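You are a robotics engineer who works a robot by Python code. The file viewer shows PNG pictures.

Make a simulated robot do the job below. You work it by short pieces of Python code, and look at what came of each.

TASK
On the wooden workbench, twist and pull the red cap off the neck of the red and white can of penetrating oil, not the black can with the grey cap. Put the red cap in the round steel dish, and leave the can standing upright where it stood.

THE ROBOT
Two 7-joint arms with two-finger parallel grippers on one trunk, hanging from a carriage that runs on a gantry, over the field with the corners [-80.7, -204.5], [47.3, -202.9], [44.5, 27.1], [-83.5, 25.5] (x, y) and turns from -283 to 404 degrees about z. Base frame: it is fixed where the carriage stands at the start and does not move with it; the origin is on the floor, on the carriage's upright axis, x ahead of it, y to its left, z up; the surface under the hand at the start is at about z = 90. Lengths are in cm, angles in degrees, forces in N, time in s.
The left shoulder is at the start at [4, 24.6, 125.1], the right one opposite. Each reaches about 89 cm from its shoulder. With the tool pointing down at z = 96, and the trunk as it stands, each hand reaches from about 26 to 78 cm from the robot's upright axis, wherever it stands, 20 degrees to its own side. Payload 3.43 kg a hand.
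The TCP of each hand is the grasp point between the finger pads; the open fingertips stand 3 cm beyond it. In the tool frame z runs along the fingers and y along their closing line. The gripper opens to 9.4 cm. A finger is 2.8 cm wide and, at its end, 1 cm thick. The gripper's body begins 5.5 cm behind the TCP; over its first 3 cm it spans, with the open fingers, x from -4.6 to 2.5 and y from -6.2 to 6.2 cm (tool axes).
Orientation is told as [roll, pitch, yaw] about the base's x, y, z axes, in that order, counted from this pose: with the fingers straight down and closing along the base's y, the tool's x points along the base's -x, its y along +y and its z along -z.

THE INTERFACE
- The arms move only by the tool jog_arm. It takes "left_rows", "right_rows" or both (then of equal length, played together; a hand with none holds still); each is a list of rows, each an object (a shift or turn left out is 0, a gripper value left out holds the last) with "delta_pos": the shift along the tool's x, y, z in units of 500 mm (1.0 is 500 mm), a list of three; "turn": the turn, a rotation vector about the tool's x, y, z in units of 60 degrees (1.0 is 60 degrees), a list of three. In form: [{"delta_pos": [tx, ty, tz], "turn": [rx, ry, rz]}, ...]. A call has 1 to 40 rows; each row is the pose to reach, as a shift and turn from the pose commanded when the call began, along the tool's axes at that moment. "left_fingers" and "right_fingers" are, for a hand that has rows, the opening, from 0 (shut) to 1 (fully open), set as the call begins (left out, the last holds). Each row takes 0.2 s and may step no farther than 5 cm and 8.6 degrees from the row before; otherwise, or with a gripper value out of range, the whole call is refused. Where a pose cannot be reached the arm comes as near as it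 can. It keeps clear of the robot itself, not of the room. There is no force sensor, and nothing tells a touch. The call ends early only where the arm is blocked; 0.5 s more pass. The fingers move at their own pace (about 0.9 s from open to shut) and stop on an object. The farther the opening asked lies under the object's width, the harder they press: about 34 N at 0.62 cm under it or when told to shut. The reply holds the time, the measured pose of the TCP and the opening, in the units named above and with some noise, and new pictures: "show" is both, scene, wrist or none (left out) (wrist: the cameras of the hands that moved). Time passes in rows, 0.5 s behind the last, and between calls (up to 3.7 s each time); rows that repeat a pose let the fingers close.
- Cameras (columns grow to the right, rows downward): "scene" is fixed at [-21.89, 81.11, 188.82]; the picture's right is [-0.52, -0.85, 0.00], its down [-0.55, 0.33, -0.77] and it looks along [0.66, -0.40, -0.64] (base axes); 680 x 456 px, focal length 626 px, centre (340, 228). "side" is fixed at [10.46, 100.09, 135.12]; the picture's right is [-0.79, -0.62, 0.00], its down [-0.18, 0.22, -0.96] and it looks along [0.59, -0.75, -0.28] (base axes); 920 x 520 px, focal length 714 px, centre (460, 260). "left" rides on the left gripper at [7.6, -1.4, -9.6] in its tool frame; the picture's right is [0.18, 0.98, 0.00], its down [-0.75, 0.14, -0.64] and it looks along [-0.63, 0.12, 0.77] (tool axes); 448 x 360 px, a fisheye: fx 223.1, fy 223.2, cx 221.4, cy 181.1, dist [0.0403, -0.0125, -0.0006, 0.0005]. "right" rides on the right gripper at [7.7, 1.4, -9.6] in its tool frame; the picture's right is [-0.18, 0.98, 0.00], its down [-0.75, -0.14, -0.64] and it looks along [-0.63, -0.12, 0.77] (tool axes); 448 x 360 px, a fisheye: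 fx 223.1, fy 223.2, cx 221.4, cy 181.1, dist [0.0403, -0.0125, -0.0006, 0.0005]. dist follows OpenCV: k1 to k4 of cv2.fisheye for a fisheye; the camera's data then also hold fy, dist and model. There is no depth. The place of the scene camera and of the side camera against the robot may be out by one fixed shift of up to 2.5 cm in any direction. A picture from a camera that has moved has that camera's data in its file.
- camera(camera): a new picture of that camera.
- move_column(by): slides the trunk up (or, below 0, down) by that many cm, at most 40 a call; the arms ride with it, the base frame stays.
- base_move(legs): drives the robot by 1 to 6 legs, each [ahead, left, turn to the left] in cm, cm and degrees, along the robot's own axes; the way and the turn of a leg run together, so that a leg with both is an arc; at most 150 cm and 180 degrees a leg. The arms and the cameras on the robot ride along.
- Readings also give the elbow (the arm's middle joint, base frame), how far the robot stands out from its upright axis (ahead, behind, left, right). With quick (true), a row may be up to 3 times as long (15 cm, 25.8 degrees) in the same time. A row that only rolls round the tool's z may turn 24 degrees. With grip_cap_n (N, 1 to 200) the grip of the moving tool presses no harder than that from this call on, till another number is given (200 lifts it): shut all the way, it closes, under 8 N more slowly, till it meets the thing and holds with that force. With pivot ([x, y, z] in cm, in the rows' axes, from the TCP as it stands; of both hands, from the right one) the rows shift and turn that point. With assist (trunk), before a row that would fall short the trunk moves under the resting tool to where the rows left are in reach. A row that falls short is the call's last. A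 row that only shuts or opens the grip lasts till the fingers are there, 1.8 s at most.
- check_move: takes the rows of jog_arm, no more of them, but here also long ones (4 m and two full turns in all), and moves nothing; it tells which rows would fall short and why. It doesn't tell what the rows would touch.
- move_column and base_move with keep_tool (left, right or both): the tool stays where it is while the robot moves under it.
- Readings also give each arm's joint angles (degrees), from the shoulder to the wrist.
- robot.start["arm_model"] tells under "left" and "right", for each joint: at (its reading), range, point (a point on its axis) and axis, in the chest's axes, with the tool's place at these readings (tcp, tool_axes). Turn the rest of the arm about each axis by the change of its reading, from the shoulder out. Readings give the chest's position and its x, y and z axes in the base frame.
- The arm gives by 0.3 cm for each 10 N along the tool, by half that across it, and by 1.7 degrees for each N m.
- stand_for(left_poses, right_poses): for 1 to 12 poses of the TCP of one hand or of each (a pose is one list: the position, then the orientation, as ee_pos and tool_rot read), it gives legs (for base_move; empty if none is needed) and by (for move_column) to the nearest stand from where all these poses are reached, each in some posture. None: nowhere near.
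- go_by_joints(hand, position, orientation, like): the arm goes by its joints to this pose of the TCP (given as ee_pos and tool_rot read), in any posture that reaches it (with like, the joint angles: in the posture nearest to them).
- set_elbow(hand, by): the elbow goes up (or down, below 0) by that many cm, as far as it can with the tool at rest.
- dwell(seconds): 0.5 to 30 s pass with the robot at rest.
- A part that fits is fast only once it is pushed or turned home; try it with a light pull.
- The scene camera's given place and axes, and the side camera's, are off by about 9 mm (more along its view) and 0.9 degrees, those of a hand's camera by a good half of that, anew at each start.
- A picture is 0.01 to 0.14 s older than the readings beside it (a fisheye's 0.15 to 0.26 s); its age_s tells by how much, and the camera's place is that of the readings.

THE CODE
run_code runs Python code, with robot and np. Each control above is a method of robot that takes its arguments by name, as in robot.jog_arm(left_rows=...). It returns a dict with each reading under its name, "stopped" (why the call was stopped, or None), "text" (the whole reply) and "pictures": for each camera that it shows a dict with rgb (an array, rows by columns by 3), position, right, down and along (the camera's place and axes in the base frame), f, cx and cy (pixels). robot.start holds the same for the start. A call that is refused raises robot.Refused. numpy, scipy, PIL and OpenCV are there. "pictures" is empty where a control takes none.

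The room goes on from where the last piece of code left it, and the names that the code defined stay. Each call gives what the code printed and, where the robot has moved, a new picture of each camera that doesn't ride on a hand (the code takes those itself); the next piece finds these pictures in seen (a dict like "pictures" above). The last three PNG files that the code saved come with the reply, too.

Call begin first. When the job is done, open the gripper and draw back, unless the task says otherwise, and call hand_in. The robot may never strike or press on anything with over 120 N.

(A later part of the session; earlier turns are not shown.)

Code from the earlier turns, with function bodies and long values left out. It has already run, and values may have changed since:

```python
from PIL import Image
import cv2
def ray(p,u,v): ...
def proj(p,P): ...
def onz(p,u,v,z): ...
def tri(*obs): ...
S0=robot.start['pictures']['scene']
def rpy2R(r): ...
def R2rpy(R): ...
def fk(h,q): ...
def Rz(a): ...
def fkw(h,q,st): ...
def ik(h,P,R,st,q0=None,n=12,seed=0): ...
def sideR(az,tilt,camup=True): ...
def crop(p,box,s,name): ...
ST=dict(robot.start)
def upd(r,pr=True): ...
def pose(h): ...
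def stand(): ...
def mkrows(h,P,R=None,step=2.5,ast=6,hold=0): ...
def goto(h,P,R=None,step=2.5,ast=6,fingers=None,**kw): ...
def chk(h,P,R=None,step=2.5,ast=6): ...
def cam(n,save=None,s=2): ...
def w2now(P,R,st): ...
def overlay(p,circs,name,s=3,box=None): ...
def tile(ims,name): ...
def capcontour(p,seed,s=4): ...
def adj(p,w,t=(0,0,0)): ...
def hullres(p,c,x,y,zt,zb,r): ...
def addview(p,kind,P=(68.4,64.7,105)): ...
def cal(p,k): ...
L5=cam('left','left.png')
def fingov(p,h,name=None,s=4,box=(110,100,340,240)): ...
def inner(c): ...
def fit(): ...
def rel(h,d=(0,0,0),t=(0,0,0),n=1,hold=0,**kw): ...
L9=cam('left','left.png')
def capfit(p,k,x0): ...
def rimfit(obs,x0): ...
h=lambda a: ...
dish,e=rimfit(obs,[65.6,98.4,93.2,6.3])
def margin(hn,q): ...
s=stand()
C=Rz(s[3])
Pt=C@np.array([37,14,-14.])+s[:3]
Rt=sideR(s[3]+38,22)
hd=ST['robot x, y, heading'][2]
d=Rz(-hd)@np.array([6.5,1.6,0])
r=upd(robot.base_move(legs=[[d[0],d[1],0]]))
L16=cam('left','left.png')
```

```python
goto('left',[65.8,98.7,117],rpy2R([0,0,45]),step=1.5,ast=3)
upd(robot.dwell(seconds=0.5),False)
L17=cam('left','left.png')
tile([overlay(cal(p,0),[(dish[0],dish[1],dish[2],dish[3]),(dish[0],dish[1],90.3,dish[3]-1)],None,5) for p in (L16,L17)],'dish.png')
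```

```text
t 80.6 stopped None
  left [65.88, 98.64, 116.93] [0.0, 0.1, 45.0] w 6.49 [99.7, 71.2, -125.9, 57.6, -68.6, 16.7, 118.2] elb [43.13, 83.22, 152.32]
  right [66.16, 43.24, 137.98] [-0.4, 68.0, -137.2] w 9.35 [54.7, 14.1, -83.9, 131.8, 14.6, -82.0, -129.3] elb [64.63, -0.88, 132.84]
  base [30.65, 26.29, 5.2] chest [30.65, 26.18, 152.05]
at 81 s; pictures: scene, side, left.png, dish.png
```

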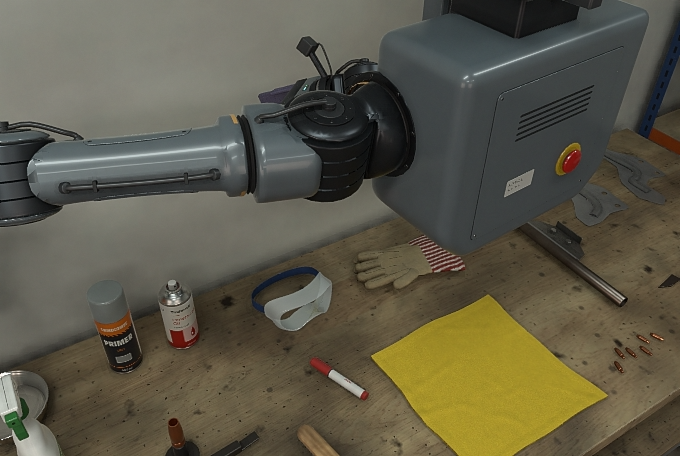

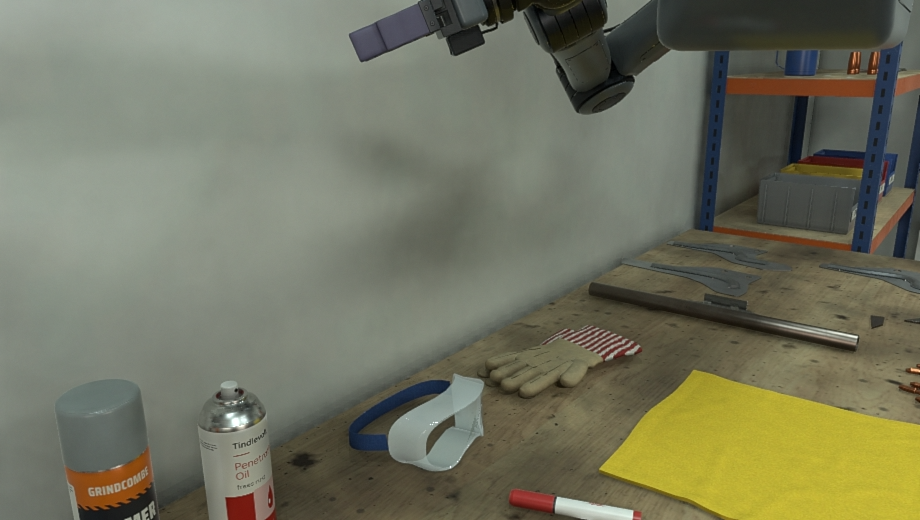

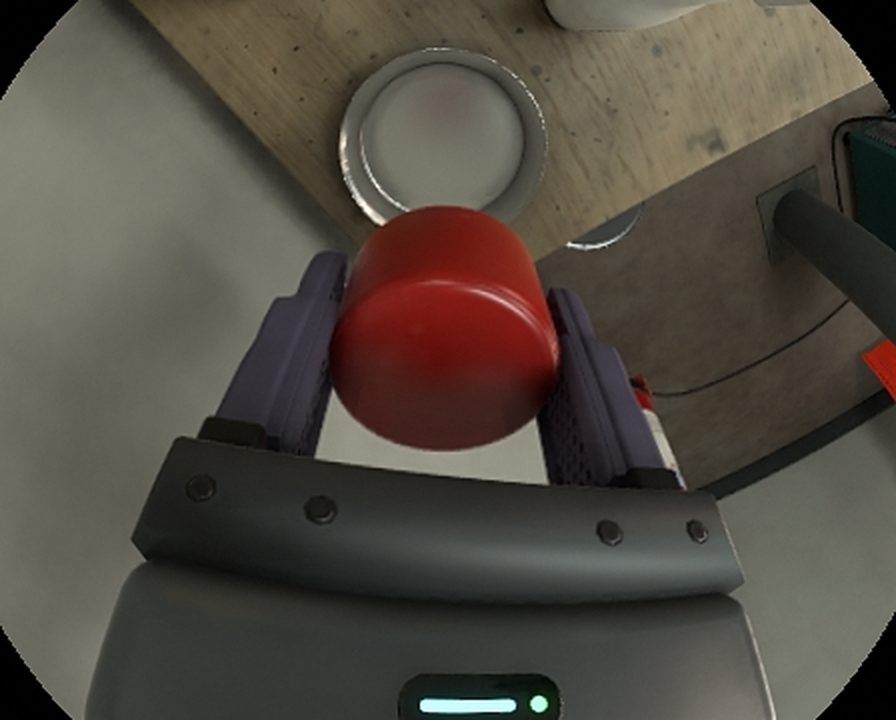

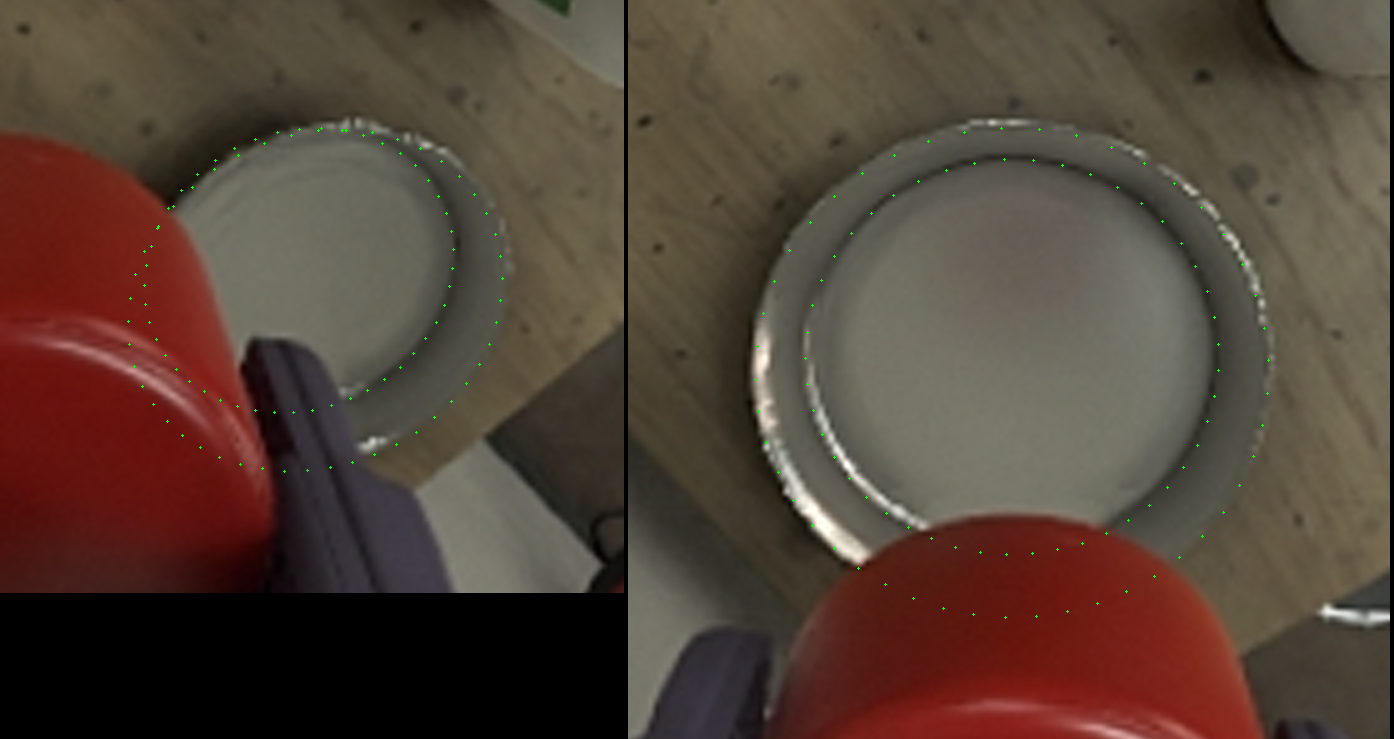

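```python
upd(robot.move_column(by=-10))
upd(robot.dwell(seconds=0.5),False)
L18=cam('left')
upd(robot.move_column(by=-8.5))
upd(robot.dwell(seconds=0.5),False)
L19=cam('left','left.png')
tile([overlay(cal(p,0),[(dish[0],dish[1],dish[2],dish[3]),(dish[0],dish[1],90.3,dish[3]-1)],None,3) for p in (L18,L19)],'dish.png')
# bench height by feature matching between the descent views
def feats(pa,pb):
    sift=cv2.SIFT_create(contrastThreshold=0.01)
    g=[cv2.cvtColor(cv2.resize(p['rgb'],None,fx=2,fy=2,interpolation=cv2.INTER_CUBIC),cv2.COLOR_RGB2GRAY) for p in(pa,pb)]
    (k1,d1),(k2,d2)=[sift.detectAndCompute(x,None) for x in g]
    out=[]
    for m,n in cv2.BFMatcher().knnMatch(d1,d2,k=2):
        if m.distance<.75*n.distance:
            a=h(k1[m.queryIdx].pt);b=h(k2[m.trainIdx].pt)
            X,e=tri((cal(pa,0),*a),(cal(pb,0),*b))
            if max(e)<.25 and 87<X[2]<93 and np.hypot(X[0]-65.8,X[1]-98.7)>8.5: out.append(X)
    return np.array(out)
for a,b in((L17,L18),(L18,L19),(L16,L17),(L5,L9)):
    F=feats(a,b);print(len(F),np.percentile(F[:,2],[25,50,75]) if len(F) else '')
```

```text
t 82.8 stopped None
  left [65.82, 98.7, 107.0] [0.0, 0.0, 45.0] w 6.49 [99.0, 71.3, -124.7, 57.4, -69.0, 16.3, 118.0] elb [42.94, 83.68, 142.53]
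  right [66.19, 43.21, 128.17] [-0.4, 68.1, -137.2] w 9.35 [54.6, 14.1, -83.7, 131.8, 14.9, -82.0, -129.8] elb [64.6, -0.7, 122.69]
  base [30.65, 26.29, 5.2] chest [30.61, 26.22, 142.03]
t 85.0 stopped None
  left [65.84, 98.62, 98.59] [0.0, 0.0, 45.0] w 6.49 [99.0, 71.3, -124.7, 57.4, -69.0, 16.3, 118.0] elb [42.82, 83.24, 133.71]
  right [66.15, 43.18, 119.55] [-0.4, 68.1, -137.2] w 9.35 [54.6, 14.1, -83.6, 131.9, 13.8, -82.1, -128.8] elb [64.69, -0.64, 114.42]
  base [30.65, 26.29, 5.2] chest [30.67, 26.16, 133.46]
154 [89.09 89.4  89.59]
157 [89.44 89.61 89.97]
22 [89.29 89.41 89.54]
85 [89.57 89.87 90.14]
at 85 s; pictures: scene, side, left.png, dish.png
```

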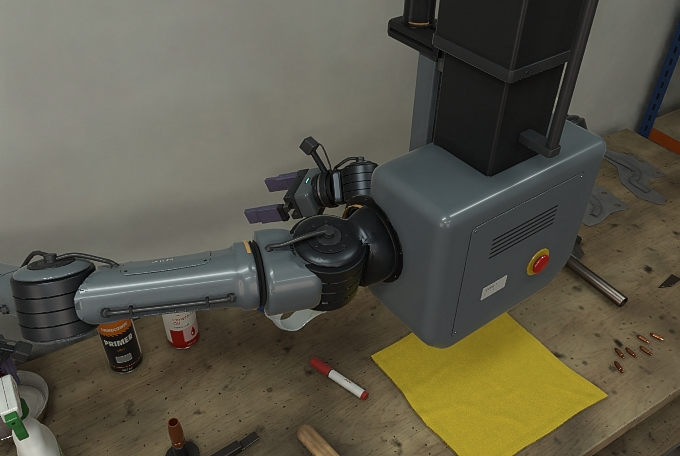

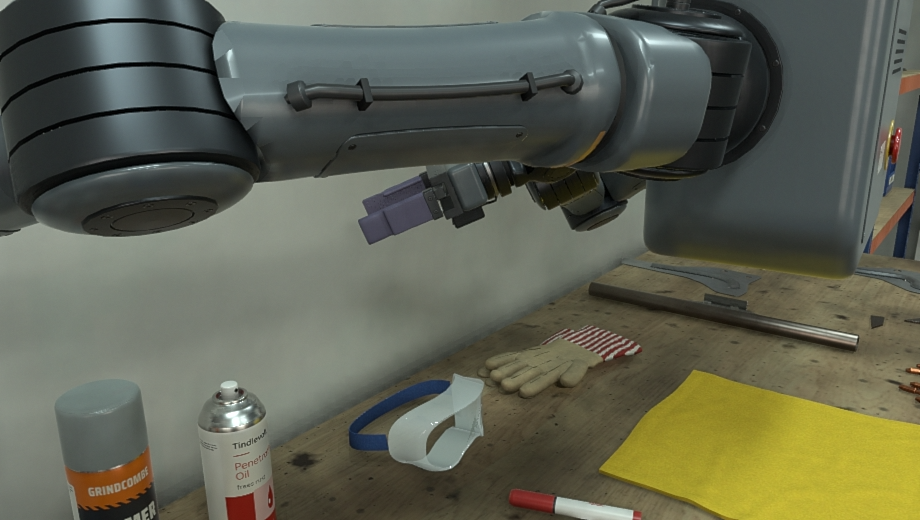

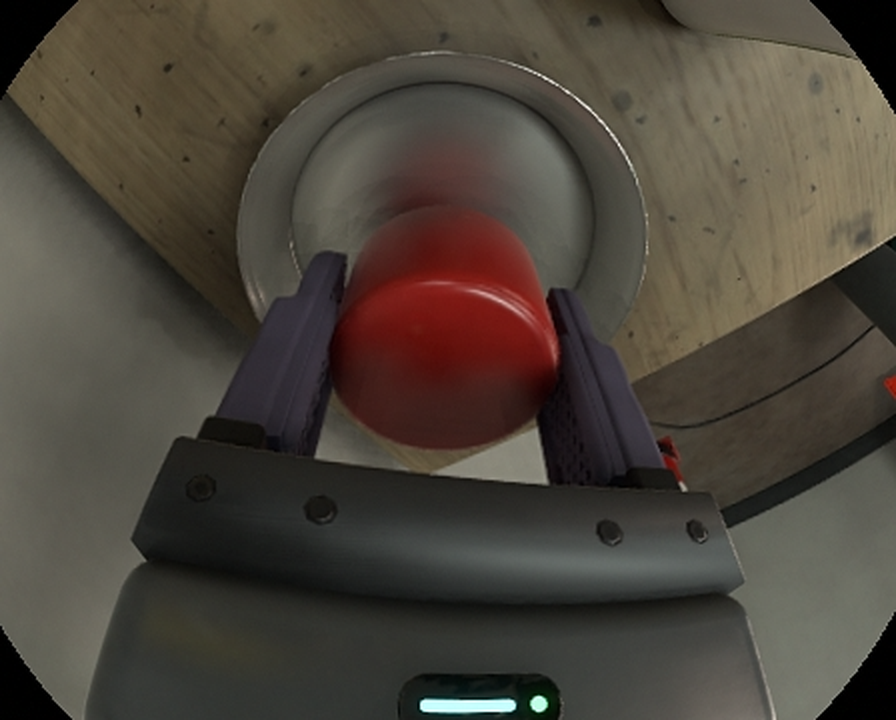

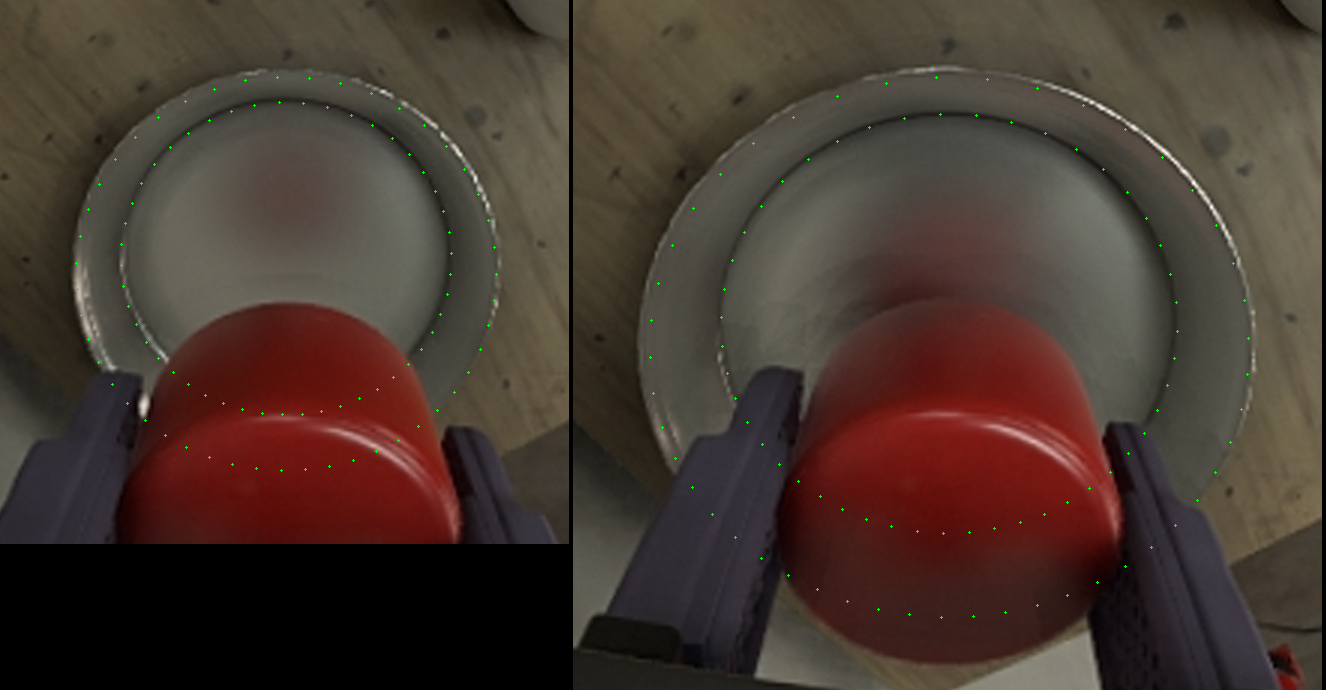

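```python
def capy(p):
    c=capcontour(p,(222,180));return c[:,1].max()
goto('left',[65.8,98.7,94.7],rpy2R([0,0,45]),step=0.8,ast=3,fingers=0,grip_cap_n=10)
upd(robot.dwell(seconds=0.5),False);p=cam('left');print(ST['left_ee_pos'],capy(L19),capy(p));y0=capy(p)
for i in range(4):
    r=robot.jog_arm(left_rows=[{'delta_pos':[0,0,0.25/50]}]*2);upd(r,False)
    p=cam('left','left.png');print(ST['left_ee_pos'],ST['left_tool_rot'],ST['left_width'],capy(p),r['stopped'])
    if capy(p)-y0>0.7: break
```

```text
t 86.8 stopped None
  left [65.88, 98.93, 95.02] [0.0, 0.1, 45.0] w 6.55 [92.3, 69.1, -124.1, 54.5, -63.6, 18.7, 119.3] elb [44.01, 82.84, 132.49]
  right [66.11, 43.2, 119.51] [-0.4, 68.0, -137.2] w 9.35 [54.7, 14.1, -83.7, 131.8, 13.8, -82.0, -128.7] elb [64.68, -0.67, 114.17]
  base [30.64, 26.29, 5.2] chest [30.63, 26.18, 133.47]
[65.88, 98.94, 95.02] 217.125 220.625
[65.89, 98.95, 95.0] [-0.1, -0.2, 44.9] 6.56 219.875 None
[65.85, 98.97, 94.78] [-0.4, 0.0, 45.2] 6.56 220.375 None
[65.99, 98.83, 94.47] [-0.2, 0.1, 45.3] 6.6 216.875 None
[66.0, 98.83, 94.43] [-0.1, 0.1, 45.2] 6.55 210.125 None
at 90 s; pictures: scene, side, left.png
```

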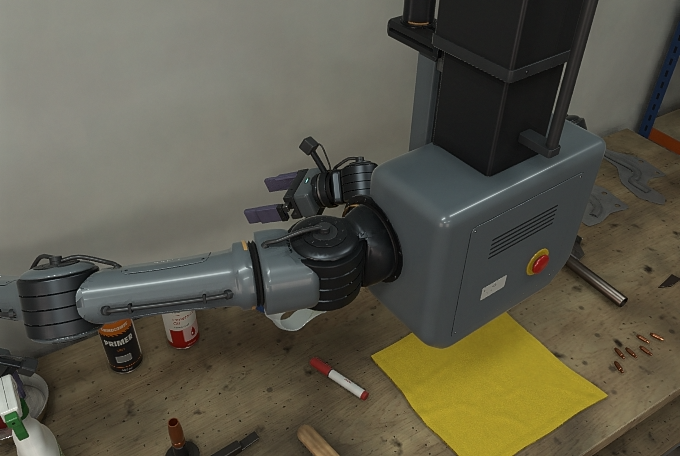

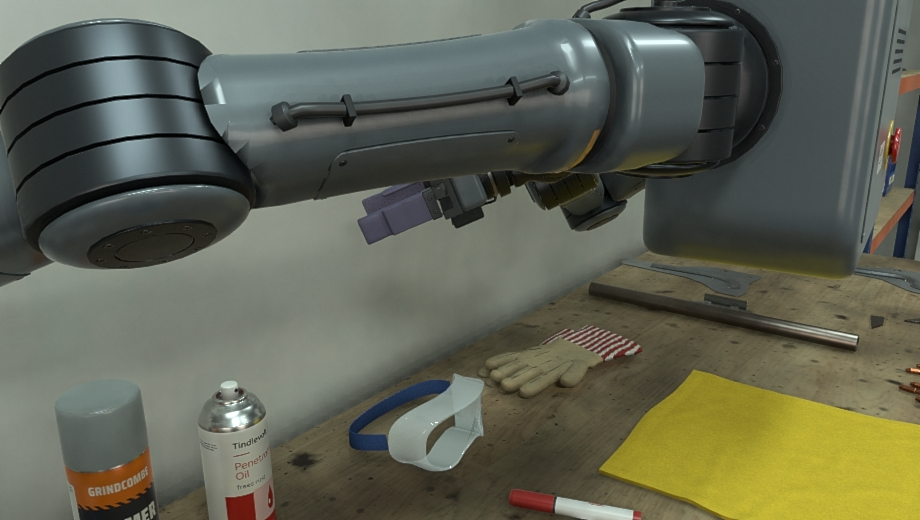

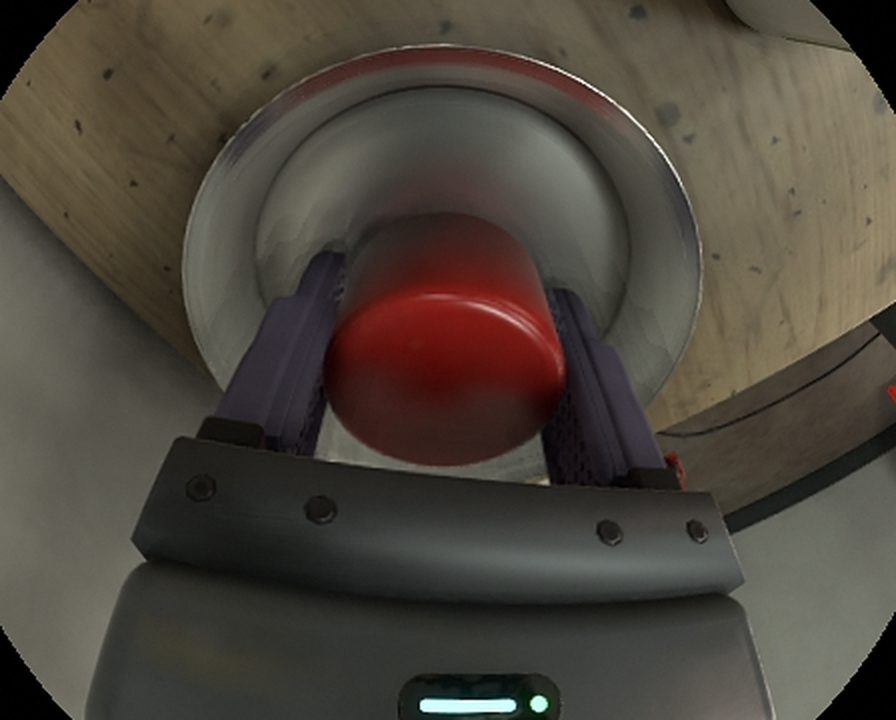

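```python
rel('left',d=(0,0,-0.55),n=2)
rel('left',hold=3,left_fingers=0.85)
L20=cam('left','before_lift.png')
upd(robot.move_column(by=12))
upd(robot.dwell(seconds=0.5),False)
L21=cam('left','left.png')
```

```text
t 90.3 stopped None
  left [65.78, 98.88, 94.49] [-0.1, 0.0, 45.1] w 6.55 [91.1, 69.0, -123.6, 54.3, -62.7, 18.7, 119.7] elb [44.15, 82.9, 131.9]
  right [66.19, 43.3, 119.55] [-0.5, 68.1, -137.2] w 9.35 [54.6, 14.1, -83.6, 131.9, 13.8, -82.1, -128.8] elb [64.72, -0.64, 114.38]
  base [30.65, 26.29, 5.2] chest [30.57, 26.14, 133.48]
t 91.7 stopped None
  left [65.77, 98.88, 94.5] [-0.1, 0.0, 45.1] w 7.95 [91.0, 69.0, -123.6, 54.3, -62.7, 18.8, 119.7] elb [44.15, 82.9, 131.9]
  right [66.19, 43.3, 119.55] [-0.5, 68.1, -137.2] w 9.35 [54.7, 14.1, -83.6, 131.8, 13.8, -82.0, -128.7] elb [64.7, -0.81, 114.3]
  base [30.65, 26.29, 5.2] chest [30.58, 26.14, 133.51]
t 93.8 stopped None
  left [65.9, 98.82, 106.34] [-0.1, 0.0, 45.1] w 7.95 [89.3, 69.3, -120.4, 53.8, -64.0, 17.6, 118.6] elb [43.89, 82.79, 143.73]
  right [66.12, 43.21, 131.4] [-0.5, 68.1, -137.2] w 9.35 [54.6, 14.2, -83.5, 131.9, 13.7, -82.1, -128.7] elb [64.84, -0.75, 126.21]
  base [30.64, 26.29, 5.2] chest [30.64, 26.12, 145.5]
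at 94 s; pictures: scene, side, before_lift.png, left.png
```

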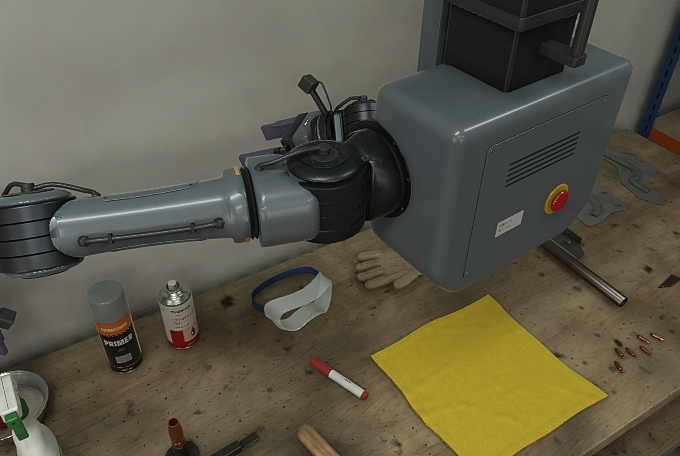

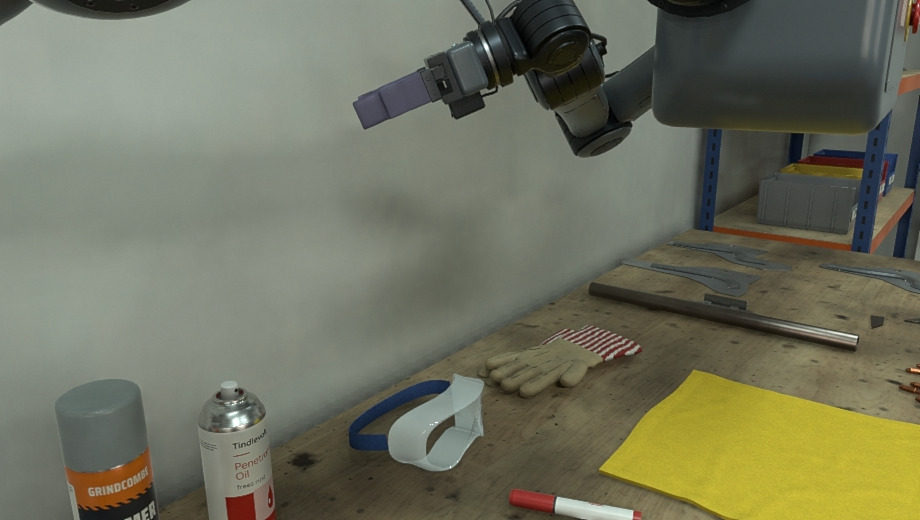

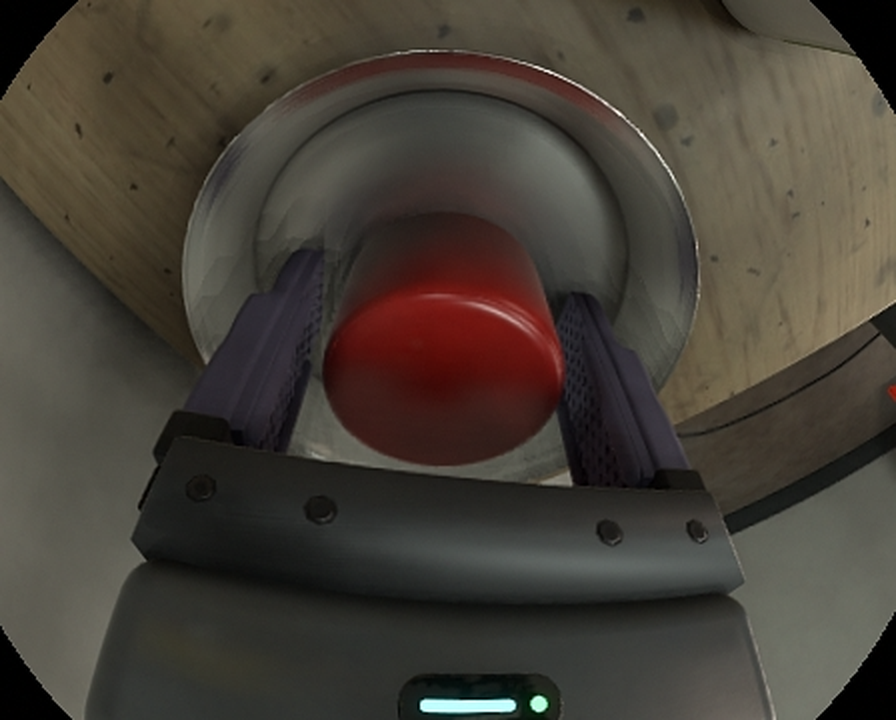

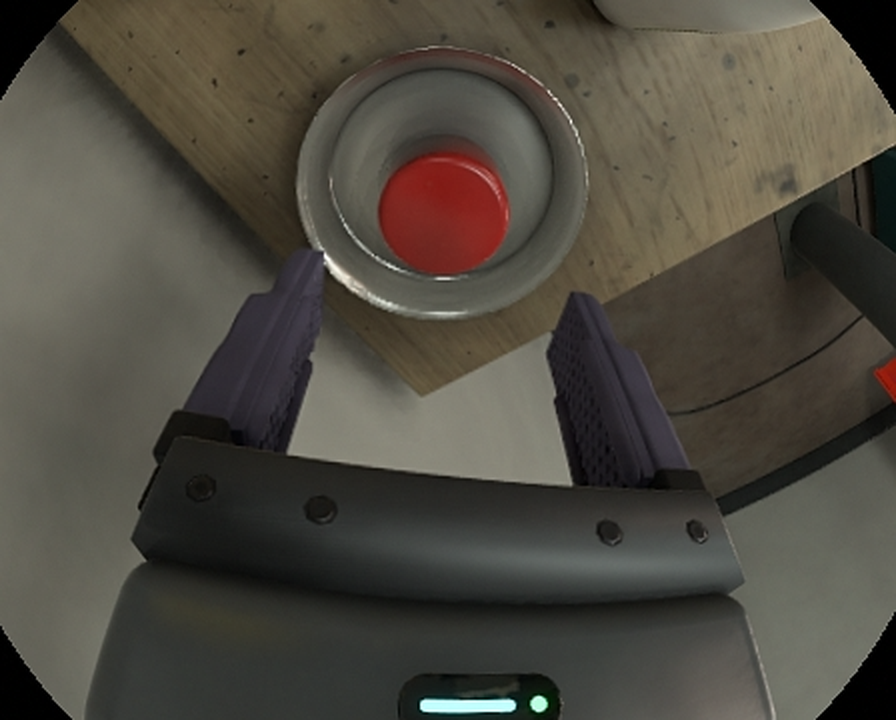

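```python
upd(robot.move_column(by=15))
goto('left',[58,83,126],rpy2R([0,0,12]),step=1.5,ast=3,fingers=1.0,grip_cap_n=200)
upd(robot.base_move(legs=[[-6,0,0]]))
upd(robot.dwell(seconds=2),False)
L22=cam('left','left.png')
S1=cam('scene');D1=cam('side')
Image.fromarray(np.hstack([S0['rgb'][230:456,0:400],S1['rgb'][230:456,0:400]])).resize((1800,508),Image.LANCZOS).save('compare.png')
```

```text
t 96.7 stopped None
  left [65.88, 98.95, 121.26] [-0.1, 0.0, 45.1] w 7.95 [89.1, 69.2, -120.2, 53.7, -63.9, 17.6, 118.6] elb [43.86, 82.95, 158.84]
  right [66.19, 43.26, 146.39] [-0.5, 68.2, -137.2] w 9.35 [54.6, 14.2, -83.5, 131.8, 13.3, -82.0, -128.4] elb [64.54, -0.98, 141.51]
  base [30.65, 26.29, 5.2] chest [30.54, 26.17, 160.47]
t 99.7 stopped None
  left [57.86, 82.76, 126.04] [0.1, 0.0, 12.0] w 9.36 [97.6, 93.4, -111.3, 107.6, -76.9, -4.7, 110.5] elb [30.25, 85.23, 159.51]
  right [66.18, 43.26, 146.41] [-0.5, 68.1, -137.2] w 9.35 [54.5, 14.1, -83.4, 131.9, 13.3, -82.0, -128.5] elb [64.54, -0.98, 141.51]
  base [30.65, 26.29, 5.2] chest [30.54, 26.16, 160.48]
t 100.8 stopped None
  left [51.9, 82.33, 126.03] [0.1, 0.0, 12.0] w 9.36 [97.6, 93.3, -111.3, 107.5, -76.9, -4.6, 110.6] elb [24.12, 84.49, 159.28]
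  right [60.09, 42.77, 146.35] [-0.5, 68.1, -137.2] w 9.35 [54.5, 14.1, -83.4, 131.8, 13.3, -82.1, -128.5] elb [59.03, -1.42, 141.37]
  base [24.46, 25.51, 5.4] chest [24.56, 25.64, 160.53]
at 103 s; pictures: scene, side, left.png, compare.png
```

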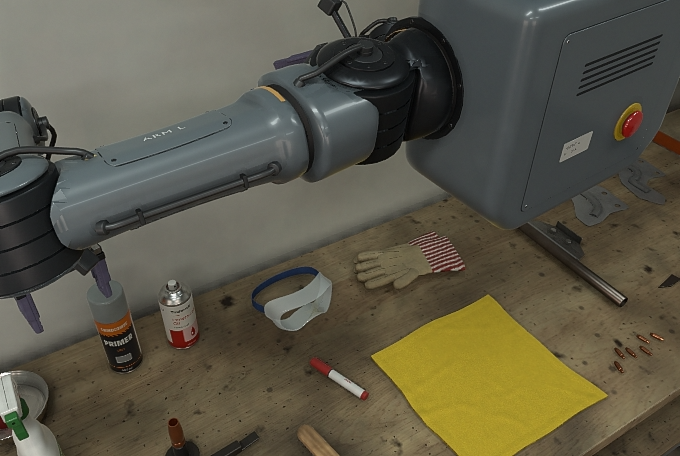

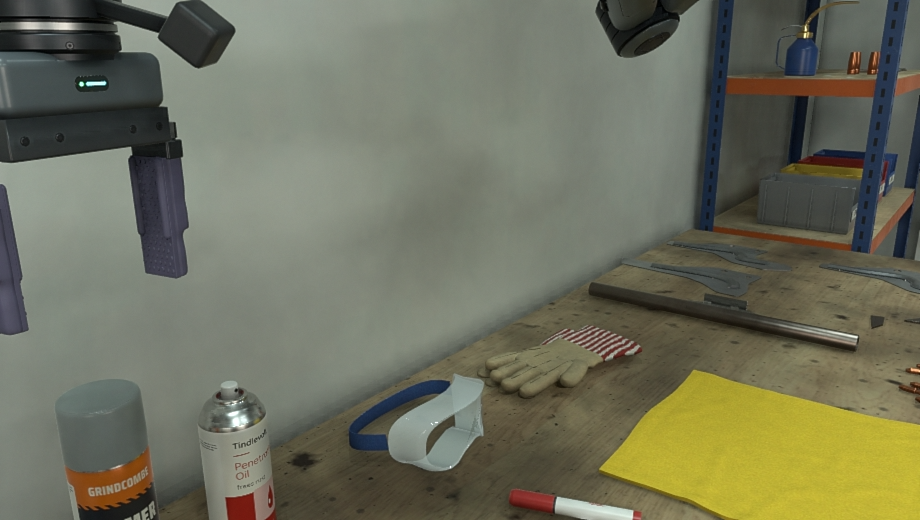

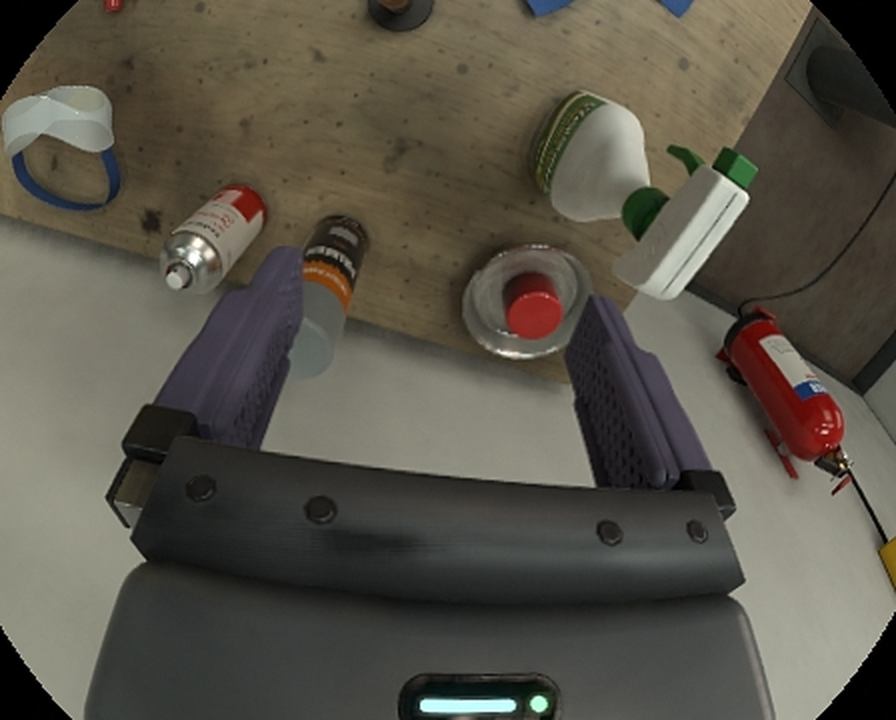

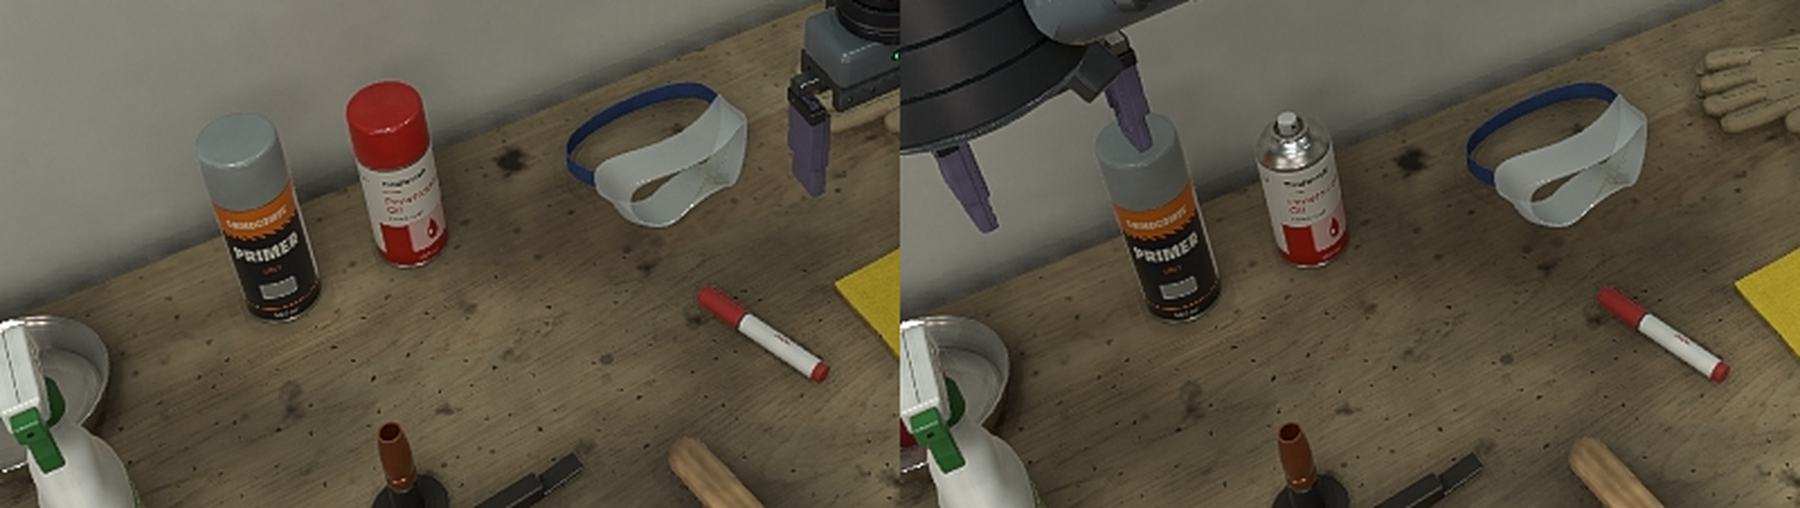

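Request:
hand_in()

```text
Handed in.
```

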